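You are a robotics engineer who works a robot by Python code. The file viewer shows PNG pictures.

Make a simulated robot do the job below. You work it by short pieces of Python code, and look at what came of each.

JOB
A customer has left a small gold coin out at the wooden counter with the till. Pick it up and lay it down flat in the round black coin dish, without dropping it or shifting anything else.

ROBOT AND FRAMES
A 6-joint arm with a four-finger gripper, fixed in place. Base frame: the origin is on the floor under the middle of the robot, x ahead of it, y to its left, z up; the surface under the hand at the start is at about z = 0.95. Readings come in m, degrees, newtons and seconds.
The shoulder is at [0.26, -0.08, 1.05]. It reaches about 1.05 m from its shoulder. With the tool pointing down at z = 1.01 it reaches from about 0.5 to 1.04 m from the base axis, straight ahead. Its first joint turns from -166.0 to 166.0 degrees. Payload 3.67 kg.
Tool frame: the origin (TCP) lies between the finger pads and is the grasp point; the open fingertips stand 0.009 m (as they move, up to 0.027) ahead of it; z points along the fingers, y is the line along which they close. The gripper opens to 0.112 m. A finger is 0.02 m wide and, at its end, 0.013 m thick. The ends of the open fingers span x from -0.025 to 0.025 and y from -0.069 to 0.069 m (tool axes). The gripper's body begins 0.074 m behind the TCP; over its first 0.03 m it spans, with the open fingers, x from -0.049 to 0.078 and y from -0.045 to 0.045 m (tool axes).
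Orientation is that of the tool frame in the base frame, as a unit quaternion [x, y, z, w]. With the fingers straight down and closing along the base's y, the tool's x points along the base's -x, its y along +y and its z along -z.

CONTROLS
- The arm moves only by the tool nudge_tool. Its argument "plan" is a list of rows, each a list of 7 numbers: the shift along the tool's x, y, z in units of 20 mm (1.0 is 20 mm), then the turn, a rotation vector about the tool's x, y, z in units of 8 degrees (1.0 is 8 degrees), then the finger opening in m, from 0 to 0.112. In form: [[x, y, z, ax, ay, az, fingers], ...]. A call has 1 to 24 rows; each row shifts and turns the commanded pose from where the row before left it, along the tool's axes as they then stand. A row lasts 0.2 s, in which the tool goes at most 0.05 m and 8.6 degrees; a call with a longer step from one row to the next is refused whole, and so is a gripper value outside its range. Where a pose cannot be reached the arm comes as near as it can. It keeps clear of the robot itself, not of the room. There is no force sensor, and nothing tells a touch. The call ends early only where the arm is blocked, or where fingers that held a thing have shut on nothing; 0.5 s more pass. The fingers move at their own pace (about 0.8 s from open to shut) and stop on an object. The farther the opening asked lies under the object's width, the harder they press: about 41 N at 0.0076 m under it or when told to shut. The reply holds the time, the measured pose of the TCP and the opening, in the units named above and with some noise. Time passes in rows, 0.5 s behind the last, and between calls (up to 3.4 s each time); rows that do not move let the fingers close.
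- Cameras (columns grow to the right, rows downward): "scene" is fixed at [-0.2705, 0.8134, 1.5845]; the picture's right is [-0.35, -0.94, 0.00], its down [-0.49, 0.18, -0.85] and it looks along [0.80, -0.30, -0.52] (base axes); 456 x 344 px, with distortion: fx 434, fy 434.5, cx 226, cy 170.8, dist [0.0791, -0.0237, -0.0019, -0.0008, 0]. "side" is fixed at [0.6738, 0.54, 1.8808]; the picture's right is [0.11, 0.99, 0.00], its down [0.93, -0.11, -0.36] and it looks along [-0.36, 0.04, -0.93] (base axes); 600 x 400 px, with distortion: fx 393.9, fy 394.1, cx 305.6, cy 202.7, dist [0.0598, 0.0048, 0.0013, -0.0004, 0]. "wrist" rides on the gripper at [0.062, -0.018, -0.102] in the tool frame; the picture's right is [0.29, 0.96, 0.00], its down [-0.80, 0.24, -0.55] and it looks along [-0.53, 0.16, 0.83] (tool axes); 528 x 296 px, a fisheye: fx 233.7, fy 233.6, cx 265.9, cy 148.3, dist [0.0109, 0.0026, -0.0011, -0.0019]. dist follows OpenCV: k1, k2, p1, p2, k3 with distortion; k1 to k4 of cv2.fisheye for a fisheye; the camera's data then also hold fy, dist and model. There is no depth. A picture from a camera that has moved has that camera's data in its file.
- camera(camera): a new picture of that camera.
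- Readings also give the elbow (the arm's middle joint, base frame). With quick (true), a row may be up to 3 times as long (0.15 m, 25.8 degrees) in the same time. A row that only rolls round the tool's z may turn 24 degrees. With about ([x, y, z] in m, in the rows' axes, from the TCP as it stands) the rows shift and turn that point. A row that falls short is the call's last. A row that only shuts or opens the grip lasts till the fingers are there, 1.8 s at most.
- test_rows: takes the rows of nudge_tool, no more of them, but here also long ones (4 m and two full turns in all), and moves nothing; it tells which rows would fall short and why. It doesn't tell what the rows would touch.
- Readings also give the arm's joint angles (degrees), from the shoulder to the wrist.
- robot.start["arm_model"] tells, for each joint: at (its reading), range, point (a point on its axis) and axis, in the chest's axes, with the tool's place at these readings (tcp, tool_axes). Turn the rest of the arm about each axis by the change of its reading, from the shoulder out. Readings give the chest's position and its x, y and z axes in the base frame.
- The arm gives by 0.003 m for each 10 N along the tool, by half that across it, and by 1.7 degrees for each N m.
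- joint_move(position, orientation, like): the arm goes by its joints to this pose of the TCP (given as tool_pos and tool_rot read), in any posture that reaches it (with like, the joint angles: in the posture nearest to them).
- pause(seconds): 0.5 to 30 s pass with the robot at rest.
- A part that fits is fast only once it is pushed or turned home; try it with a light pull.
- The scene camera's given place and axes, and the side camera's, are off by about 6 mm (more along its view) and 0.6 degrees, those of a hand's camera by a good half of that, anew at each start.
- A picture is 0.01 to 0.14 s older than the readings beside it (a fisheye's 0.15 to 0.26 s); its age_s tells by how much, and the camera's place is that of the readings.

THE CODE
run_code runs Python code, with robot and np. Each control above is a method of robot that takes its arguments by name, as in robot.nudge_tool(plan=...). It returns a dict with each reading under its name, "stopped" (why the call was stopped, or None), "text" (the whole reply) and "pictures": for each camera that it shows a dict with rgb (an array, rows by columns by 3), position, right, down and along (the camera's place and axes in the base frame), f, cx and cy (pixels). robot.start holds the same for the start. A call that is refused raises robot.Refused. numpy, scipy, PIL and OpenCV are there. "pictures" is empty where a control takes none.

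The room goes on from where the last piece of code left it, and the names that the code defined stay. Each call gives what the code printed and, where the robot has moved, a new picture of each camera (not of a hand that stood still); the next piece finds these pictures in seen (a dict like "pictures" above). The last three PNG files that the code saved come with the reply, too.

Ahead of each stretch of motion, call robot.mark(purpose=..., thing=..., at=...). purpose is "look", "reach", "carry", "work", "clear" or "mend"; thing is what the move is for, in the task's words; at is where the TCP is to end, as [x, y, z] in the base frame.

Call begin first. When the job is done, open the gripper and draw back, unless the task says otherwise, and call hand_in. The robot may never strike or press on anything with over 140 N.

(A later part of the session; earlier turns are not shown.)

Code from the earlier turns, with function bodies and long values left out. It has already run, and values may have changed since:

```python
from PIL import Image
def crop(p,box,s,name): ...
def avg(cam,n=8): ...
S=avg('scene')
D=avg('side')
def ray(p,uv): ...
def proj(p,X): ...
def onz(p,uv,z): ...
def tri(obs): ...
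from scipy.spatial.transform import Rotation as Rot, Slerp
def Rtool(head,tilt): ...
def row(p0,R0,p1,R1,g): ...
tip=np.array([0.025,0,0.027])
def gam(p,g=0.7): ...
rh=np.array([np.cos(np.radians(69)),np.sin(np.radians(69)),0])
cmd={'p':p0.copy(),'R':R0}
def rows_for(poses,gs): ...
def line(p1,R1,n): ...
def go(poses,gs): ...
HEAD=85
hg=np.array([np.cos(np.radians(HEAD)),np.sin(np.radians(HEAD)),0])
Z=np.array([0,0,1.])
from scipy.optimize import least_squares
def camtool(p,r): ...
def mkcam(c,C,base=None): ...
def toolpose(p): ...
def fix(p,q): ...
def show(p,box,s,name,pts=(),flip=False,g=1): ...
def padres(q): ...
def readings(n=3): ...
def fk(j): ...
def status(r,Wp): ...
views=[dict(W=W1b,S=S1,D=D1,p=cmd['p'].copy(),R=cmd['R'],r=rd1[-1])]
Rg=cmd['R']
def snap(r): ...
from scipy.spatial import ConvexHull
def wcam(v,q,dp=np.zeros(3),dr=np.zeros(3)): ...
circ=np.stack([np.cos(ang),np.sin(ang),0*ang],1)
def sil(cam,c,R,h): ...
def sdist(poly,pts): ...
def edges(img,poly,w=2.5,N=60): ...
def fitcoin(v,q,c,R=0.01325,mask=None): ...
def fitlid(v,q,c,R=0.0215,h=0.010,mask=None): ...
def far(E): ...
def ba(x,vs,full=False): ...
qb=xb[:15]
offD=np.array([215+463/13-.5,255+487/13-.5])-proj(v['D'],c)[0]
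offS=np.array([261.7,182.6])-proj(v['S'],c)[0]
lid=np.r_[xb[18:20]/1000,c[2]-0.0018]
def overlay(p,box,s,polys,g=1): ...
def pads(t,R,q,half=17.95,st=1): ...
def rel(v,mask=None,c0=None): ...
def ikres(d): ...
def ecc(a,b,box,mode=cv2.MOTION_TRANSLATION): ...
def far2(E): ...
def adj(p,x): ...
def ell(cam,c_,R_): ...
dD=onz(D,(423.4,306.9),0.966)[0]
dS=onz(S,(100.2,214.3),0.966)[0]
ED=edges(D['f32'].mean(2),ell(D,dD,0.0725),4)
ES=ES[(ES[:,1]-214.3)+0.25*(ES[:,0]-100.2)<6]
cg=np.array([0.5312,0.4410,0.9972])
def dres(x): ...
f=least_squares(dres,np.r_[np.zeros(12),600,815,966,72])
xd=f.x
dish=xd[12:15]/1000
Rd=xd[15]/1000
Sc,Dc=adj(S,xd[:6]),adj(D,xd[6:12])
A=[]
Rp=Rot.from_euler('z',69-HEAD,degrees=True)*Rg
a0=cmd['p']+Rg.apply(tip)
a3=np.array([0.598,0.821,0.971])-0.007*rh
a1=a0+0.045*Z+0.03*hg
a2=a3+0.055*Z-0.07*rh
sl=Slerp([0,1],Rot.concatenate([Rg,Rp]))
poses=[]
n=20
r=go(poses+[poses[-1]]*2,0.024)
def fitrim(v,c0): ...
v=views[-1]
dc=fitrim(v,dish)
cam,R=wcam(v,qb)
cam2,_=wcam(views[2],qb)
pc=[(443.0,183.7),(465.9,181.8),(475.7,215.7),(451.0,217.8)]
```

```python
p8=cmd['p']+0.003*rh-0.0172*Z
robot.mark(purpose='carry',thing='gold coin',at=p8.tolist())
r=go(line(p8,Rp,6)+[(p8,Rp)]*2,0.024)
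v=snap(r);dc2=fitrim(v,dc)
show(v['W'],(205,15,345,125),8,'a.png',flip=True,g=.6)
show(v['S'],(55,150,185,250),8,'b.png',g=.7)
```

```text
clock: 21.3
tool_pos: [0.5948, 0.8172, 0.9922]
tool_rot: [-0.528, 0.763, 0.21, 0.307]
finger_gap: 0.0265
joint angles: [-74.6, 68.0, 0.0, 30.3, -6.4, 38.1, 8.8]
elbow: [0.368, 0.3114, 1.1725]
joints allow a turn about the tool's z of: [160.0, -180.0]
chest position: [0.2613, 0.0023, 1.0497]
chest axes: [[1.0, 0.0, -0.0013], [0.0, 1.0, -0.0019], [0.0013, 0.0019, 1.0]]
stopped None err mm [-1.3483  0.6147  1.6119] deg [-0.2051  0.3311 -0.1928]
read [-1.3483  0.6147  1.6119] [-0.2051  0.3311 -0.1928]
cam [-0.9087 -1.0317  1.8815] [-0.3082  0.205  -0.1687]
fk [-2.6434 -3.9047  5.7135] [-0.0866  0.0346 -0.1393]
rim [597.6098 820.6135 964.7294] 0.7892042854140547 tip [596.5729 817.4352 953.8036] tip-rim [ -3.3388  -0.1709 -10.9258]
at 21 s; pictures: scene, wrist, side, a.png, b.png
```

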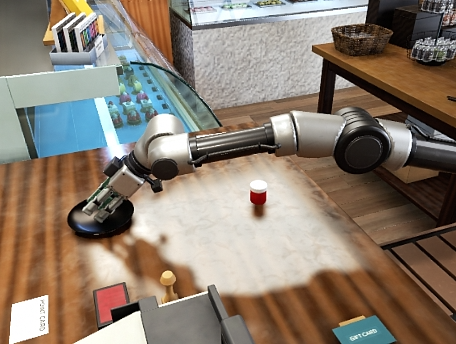

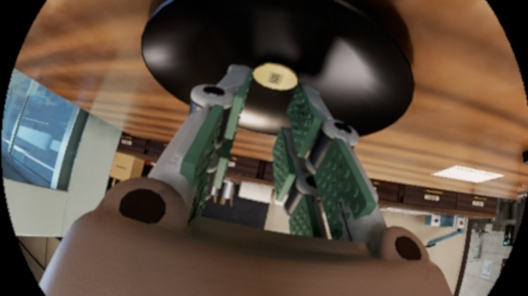

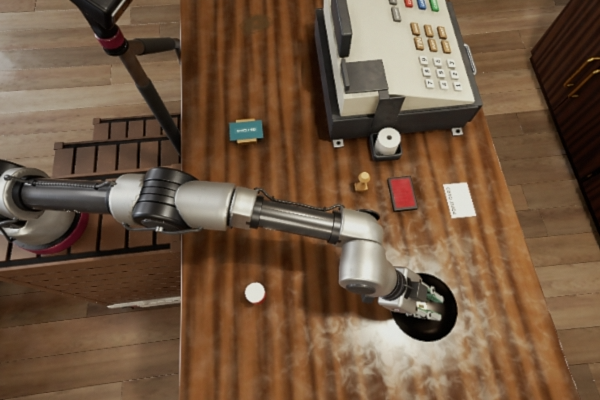

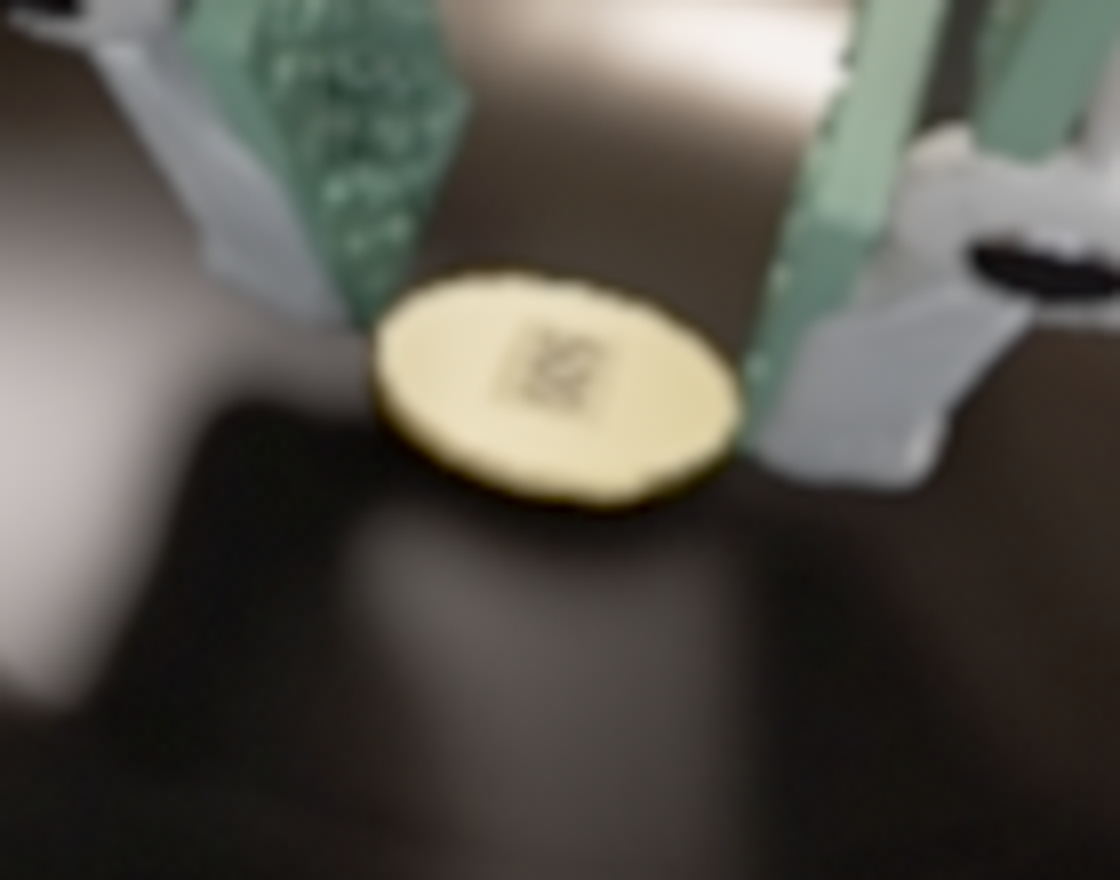

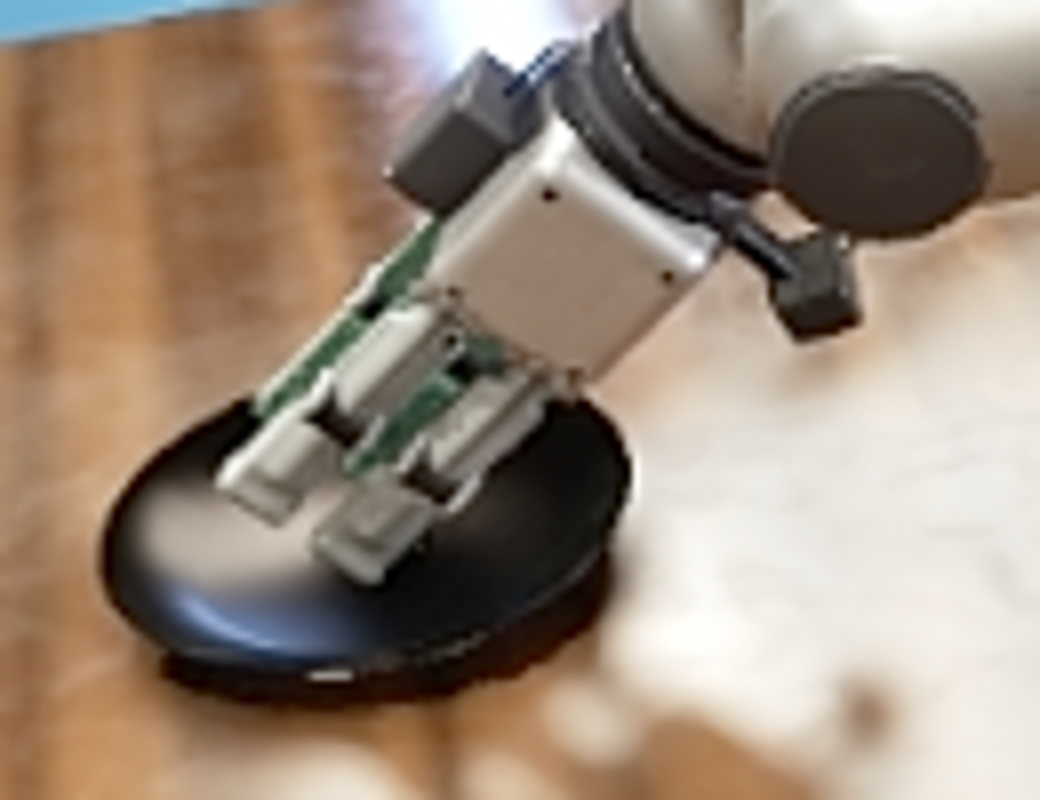

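```python
p9=cmd['p']-0.0026*Z
robot.mark(purpose='carry',thing='gold coin',at=p9.tolist())
r=go(line(p9,Rp,2)+[(p9,Rp)],0.024)
v=snap(r);dc2=fitrim(v,dc)
show(v['W'],(205,15,345,125),8,'a.png',flip=True,g=.6)
```

```text
clock: 22.2
tool_pos: [0.5948, 0.8153, 0.9906]
tool_rot: [-0.527, 0.764, 0.211, 0.308]
finger_gap: 0.0265
joint angles: [-74.6, 67.7, 0.0, 30.9, -6.4, 37.6, 8.8]
elbow: [0.3672, 0.3137, 1.1724]
joints allow a turn about the tool's z of: [160.0, -180.0]
chest position: [0.2613, 0.0023, 1.0497]
chest axes: [[1.0, 0.0, -0.0013], [0.0, 1.0, -0.0019], [0.0013, 0.0019, 1.0]]
stopped None err mm [-1.3483 -1.2853  2.6119] deg [-0.1726  0.1945 -0.0336]
read [-1.3483 -1.2853  2.6119] [-0.1726  0.1945 -0.0336]
cam [-1.0113 -1.648   3.3902] [-0.339   0.0576 -0.1468]
fk [-2.8414 -3.939   9.0239] [-0.1438 -0.1608 -0.1596]
rim [597.074  820.9267 962.5521] 0.8096729622049041 tip [596.5729 817.4352 951.2036] tip-rim [ -3.4392  -0.7834 -11.3485]
at 22 s; pictures: scene, wrist, side, a.png
```

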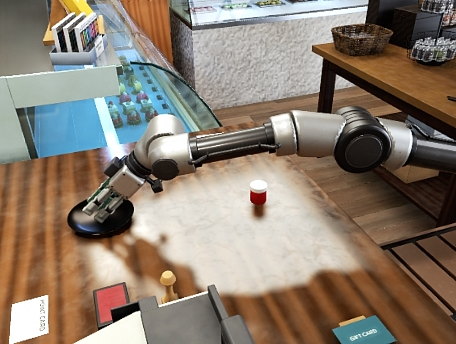

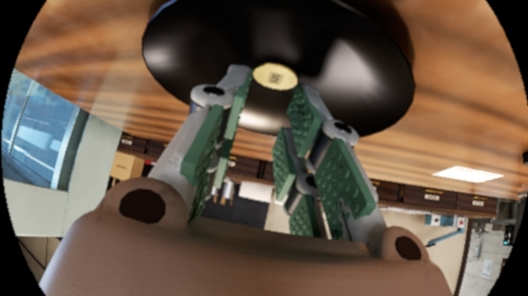

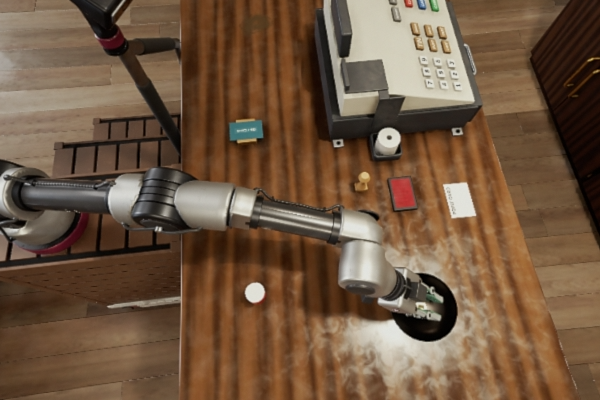

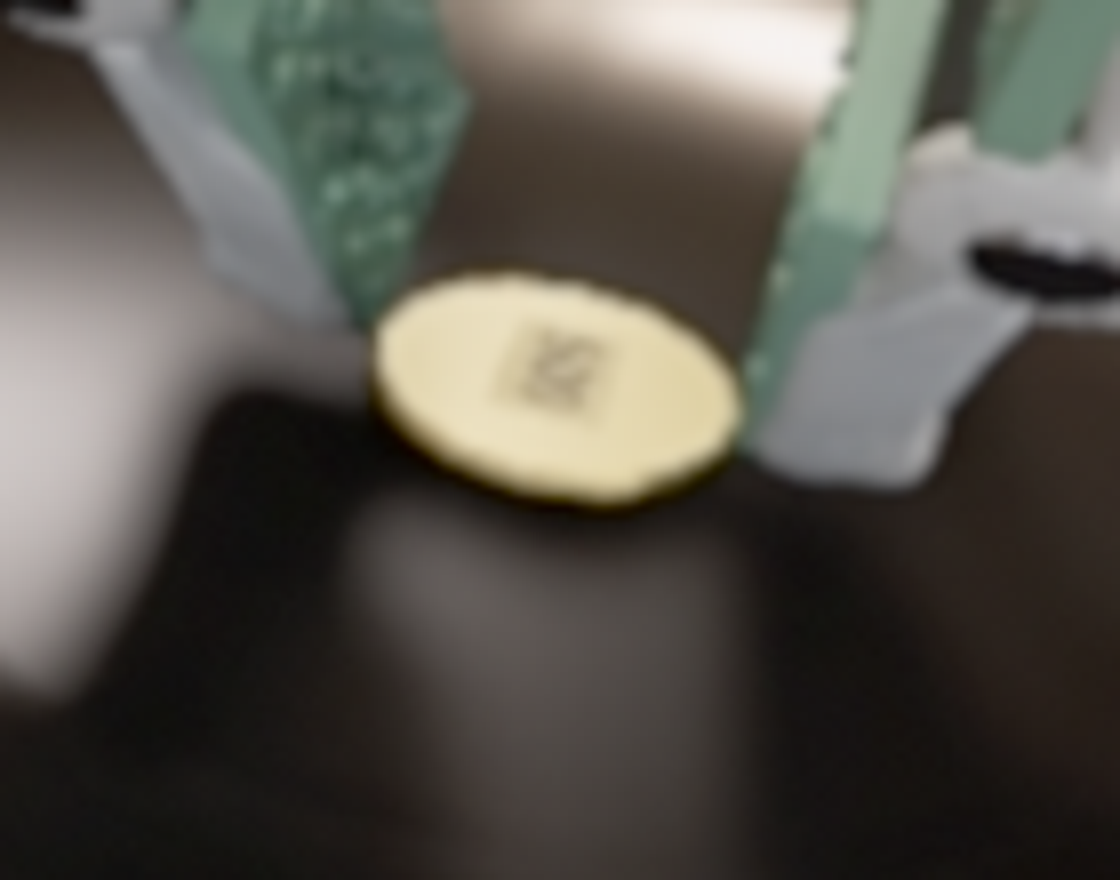

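```python
pa=cmd['p']+0.002*Z;pe=pa+0.13*Z-0.12*rh
robot.mark(purpose='clear',thing='gold coin',at=pe.tolist())
poses=[(pa,Rp)]*5;gs=[0.024]+[0.036]*4
n=10
for i in range(1,n+1):
    t=i/n;s=t*t*(3-2*t);poses.append(((1-s)**2*pa+2*s*(1-s)*(pa+0.06*Z-0.02*rh)+s*s*pe,Rp));gs.append(0.036 if i<4 else 0.112)
r=go(poses,gs)
v=snap(r)
show(v['S'],(55,180,145,250),12,'a.png');show(v['D'],(378,262,468,352),10,'b.png');show(v['W'],(180,0,380,100),6,'c.png',flip=True)
for nm,b in dict(jar=(240,278,270,308),gift=(224,114,268,148),stamp=(350,168,376,196),pad=(385,172,422,215),card=(440,178,480,222)).items(): print(nm,ecc(D,v['D'],b))
print('dish',ecc(D,v['D'],(436,275,464,345)),ecc(S,v['S'],(62,198,84,240)))
```

```text
clock: 26.0
tool_pos: [0.5526, 0.704, 1.1199]
tool_rot: [-0.525, 0.763, 0.213, 0.31]
finger_gap: 0.1122
joint angles: [-75.5, 37.9, 0.0, 70.2, -9.5, 28.2, 12.9]
elbow: [0.3316, 0.2022, 1.3617]
joints allow a turn about the tool's z of: [160.0, -180.0]
chest position: [0.2612, 0.0018, 1.0497]
chest axes: [[1.0, 0.0, -0.0013], [0.0, 1.0, -0.0014], [0.0013, 0.0014, 1.0]]
stopped None err mm [-0.5442 -0.5556 -0.0881] deg [-0.1804 -0.1848  0.1039]
read [-0.5442 -0.5556 -0.0881] [-0.1804 -0.1848  0.1039]
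cam [-0.6655 -1.8321 -0.1526] [-0.3956 -0.2639 -0.1635]
fk [-2.4923 -4.4368  4.39  ] [-0.2023 -0.259  -0.0118]
jar (0.966, array([-0.5664,  0.3049]))
gift (0.999, array([-0.0084, -0.0114]))
stamp (0.994, array([ 0.0175, -0.1367]))
pad (0.997, array([-0.0457,  0.0044]))
card (1.0, array([ 0.0086, -0.0026]))
dish (0.999, array([ 0.0756, -0.0172])) (1.0, array([ 0.003 , -0.0146]))
at 26 s; pictures: scene, wrist, side, a.png, b.png, c.png
```

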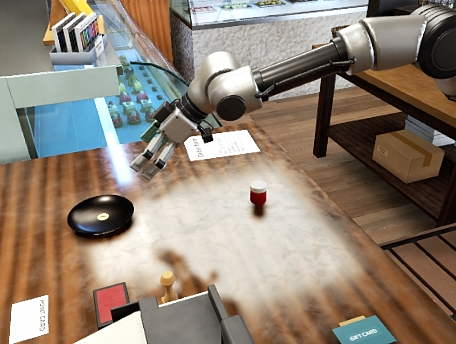

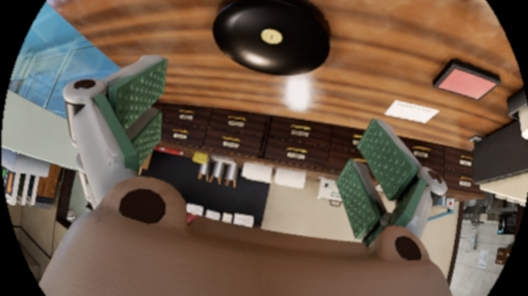

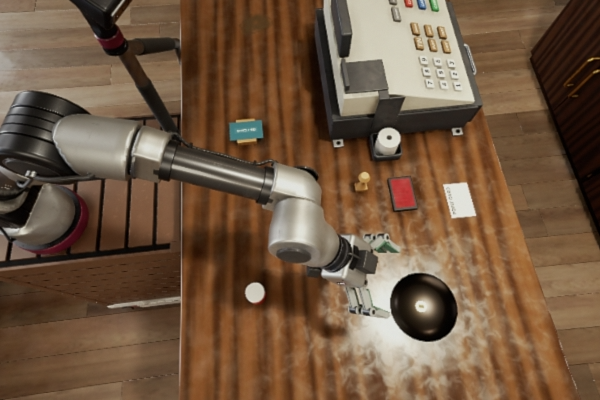

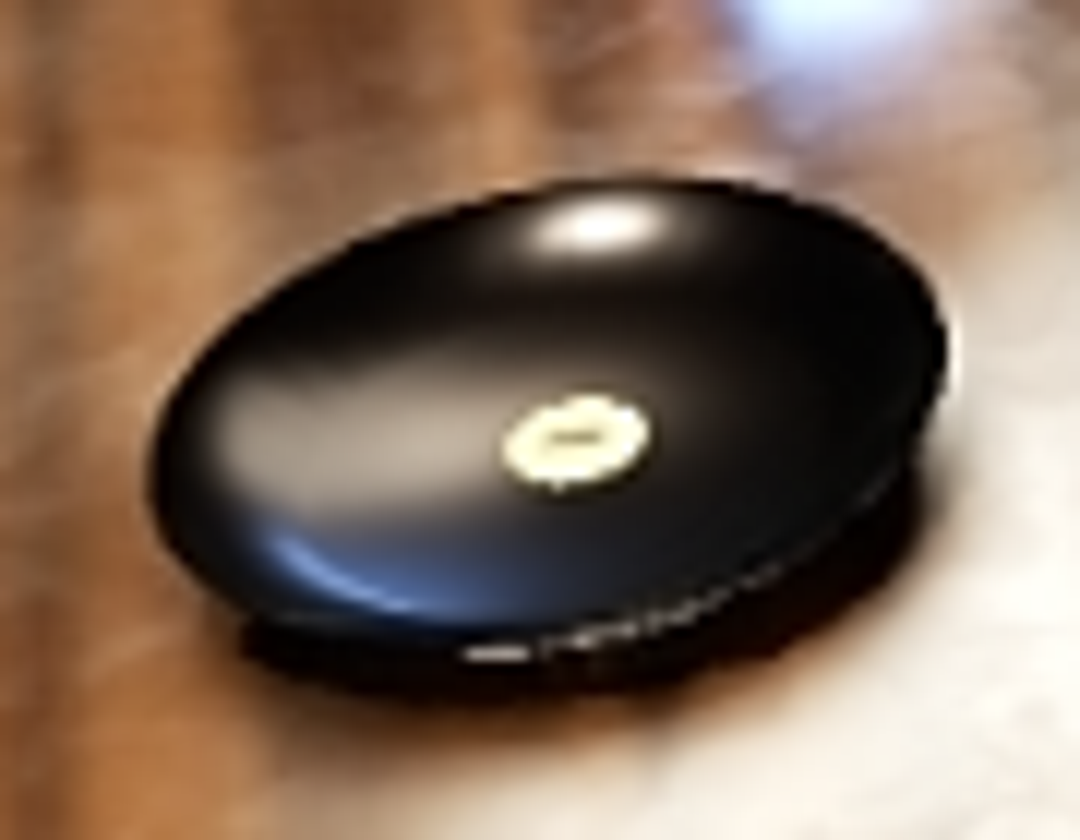

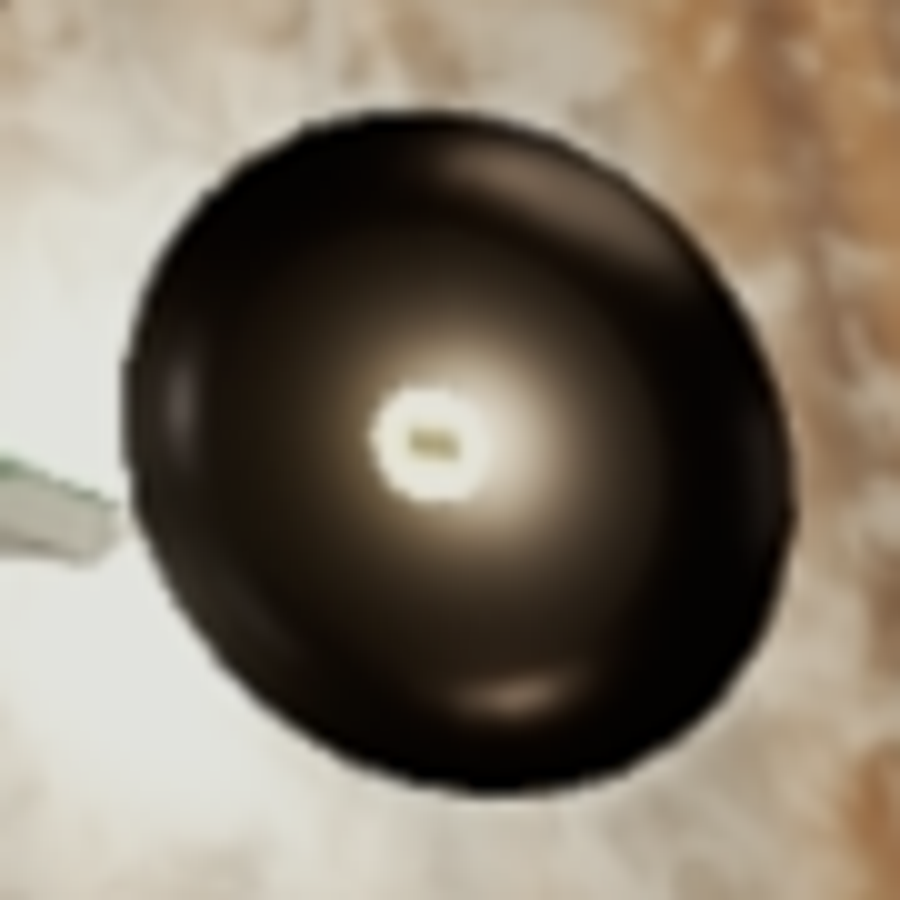

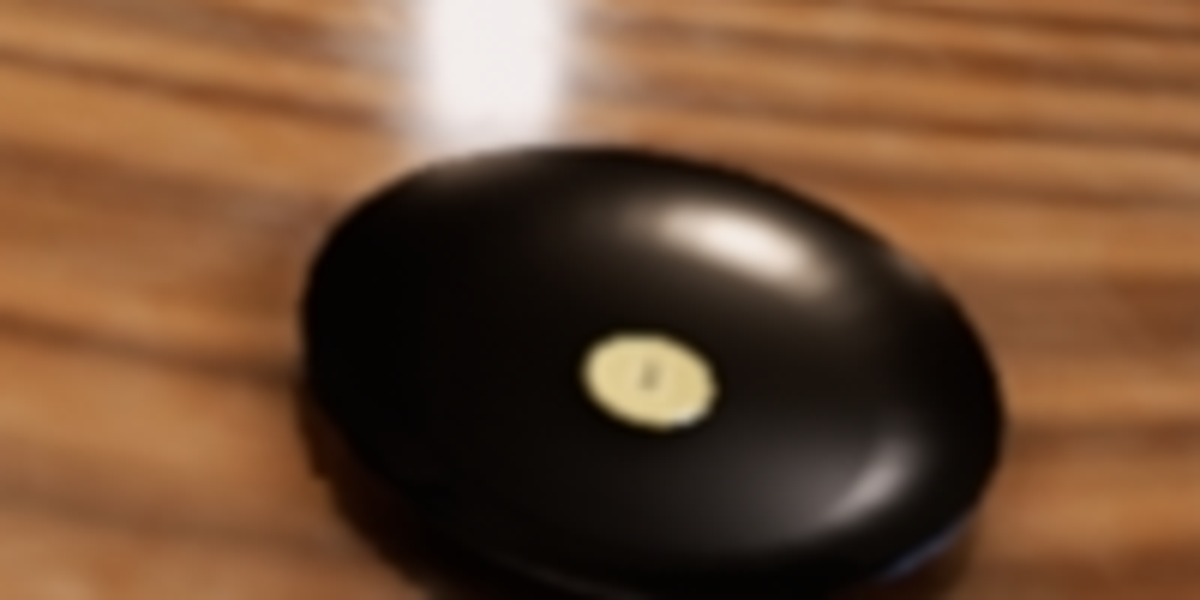

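Request:
hand_in()

```text
Handed in.
```

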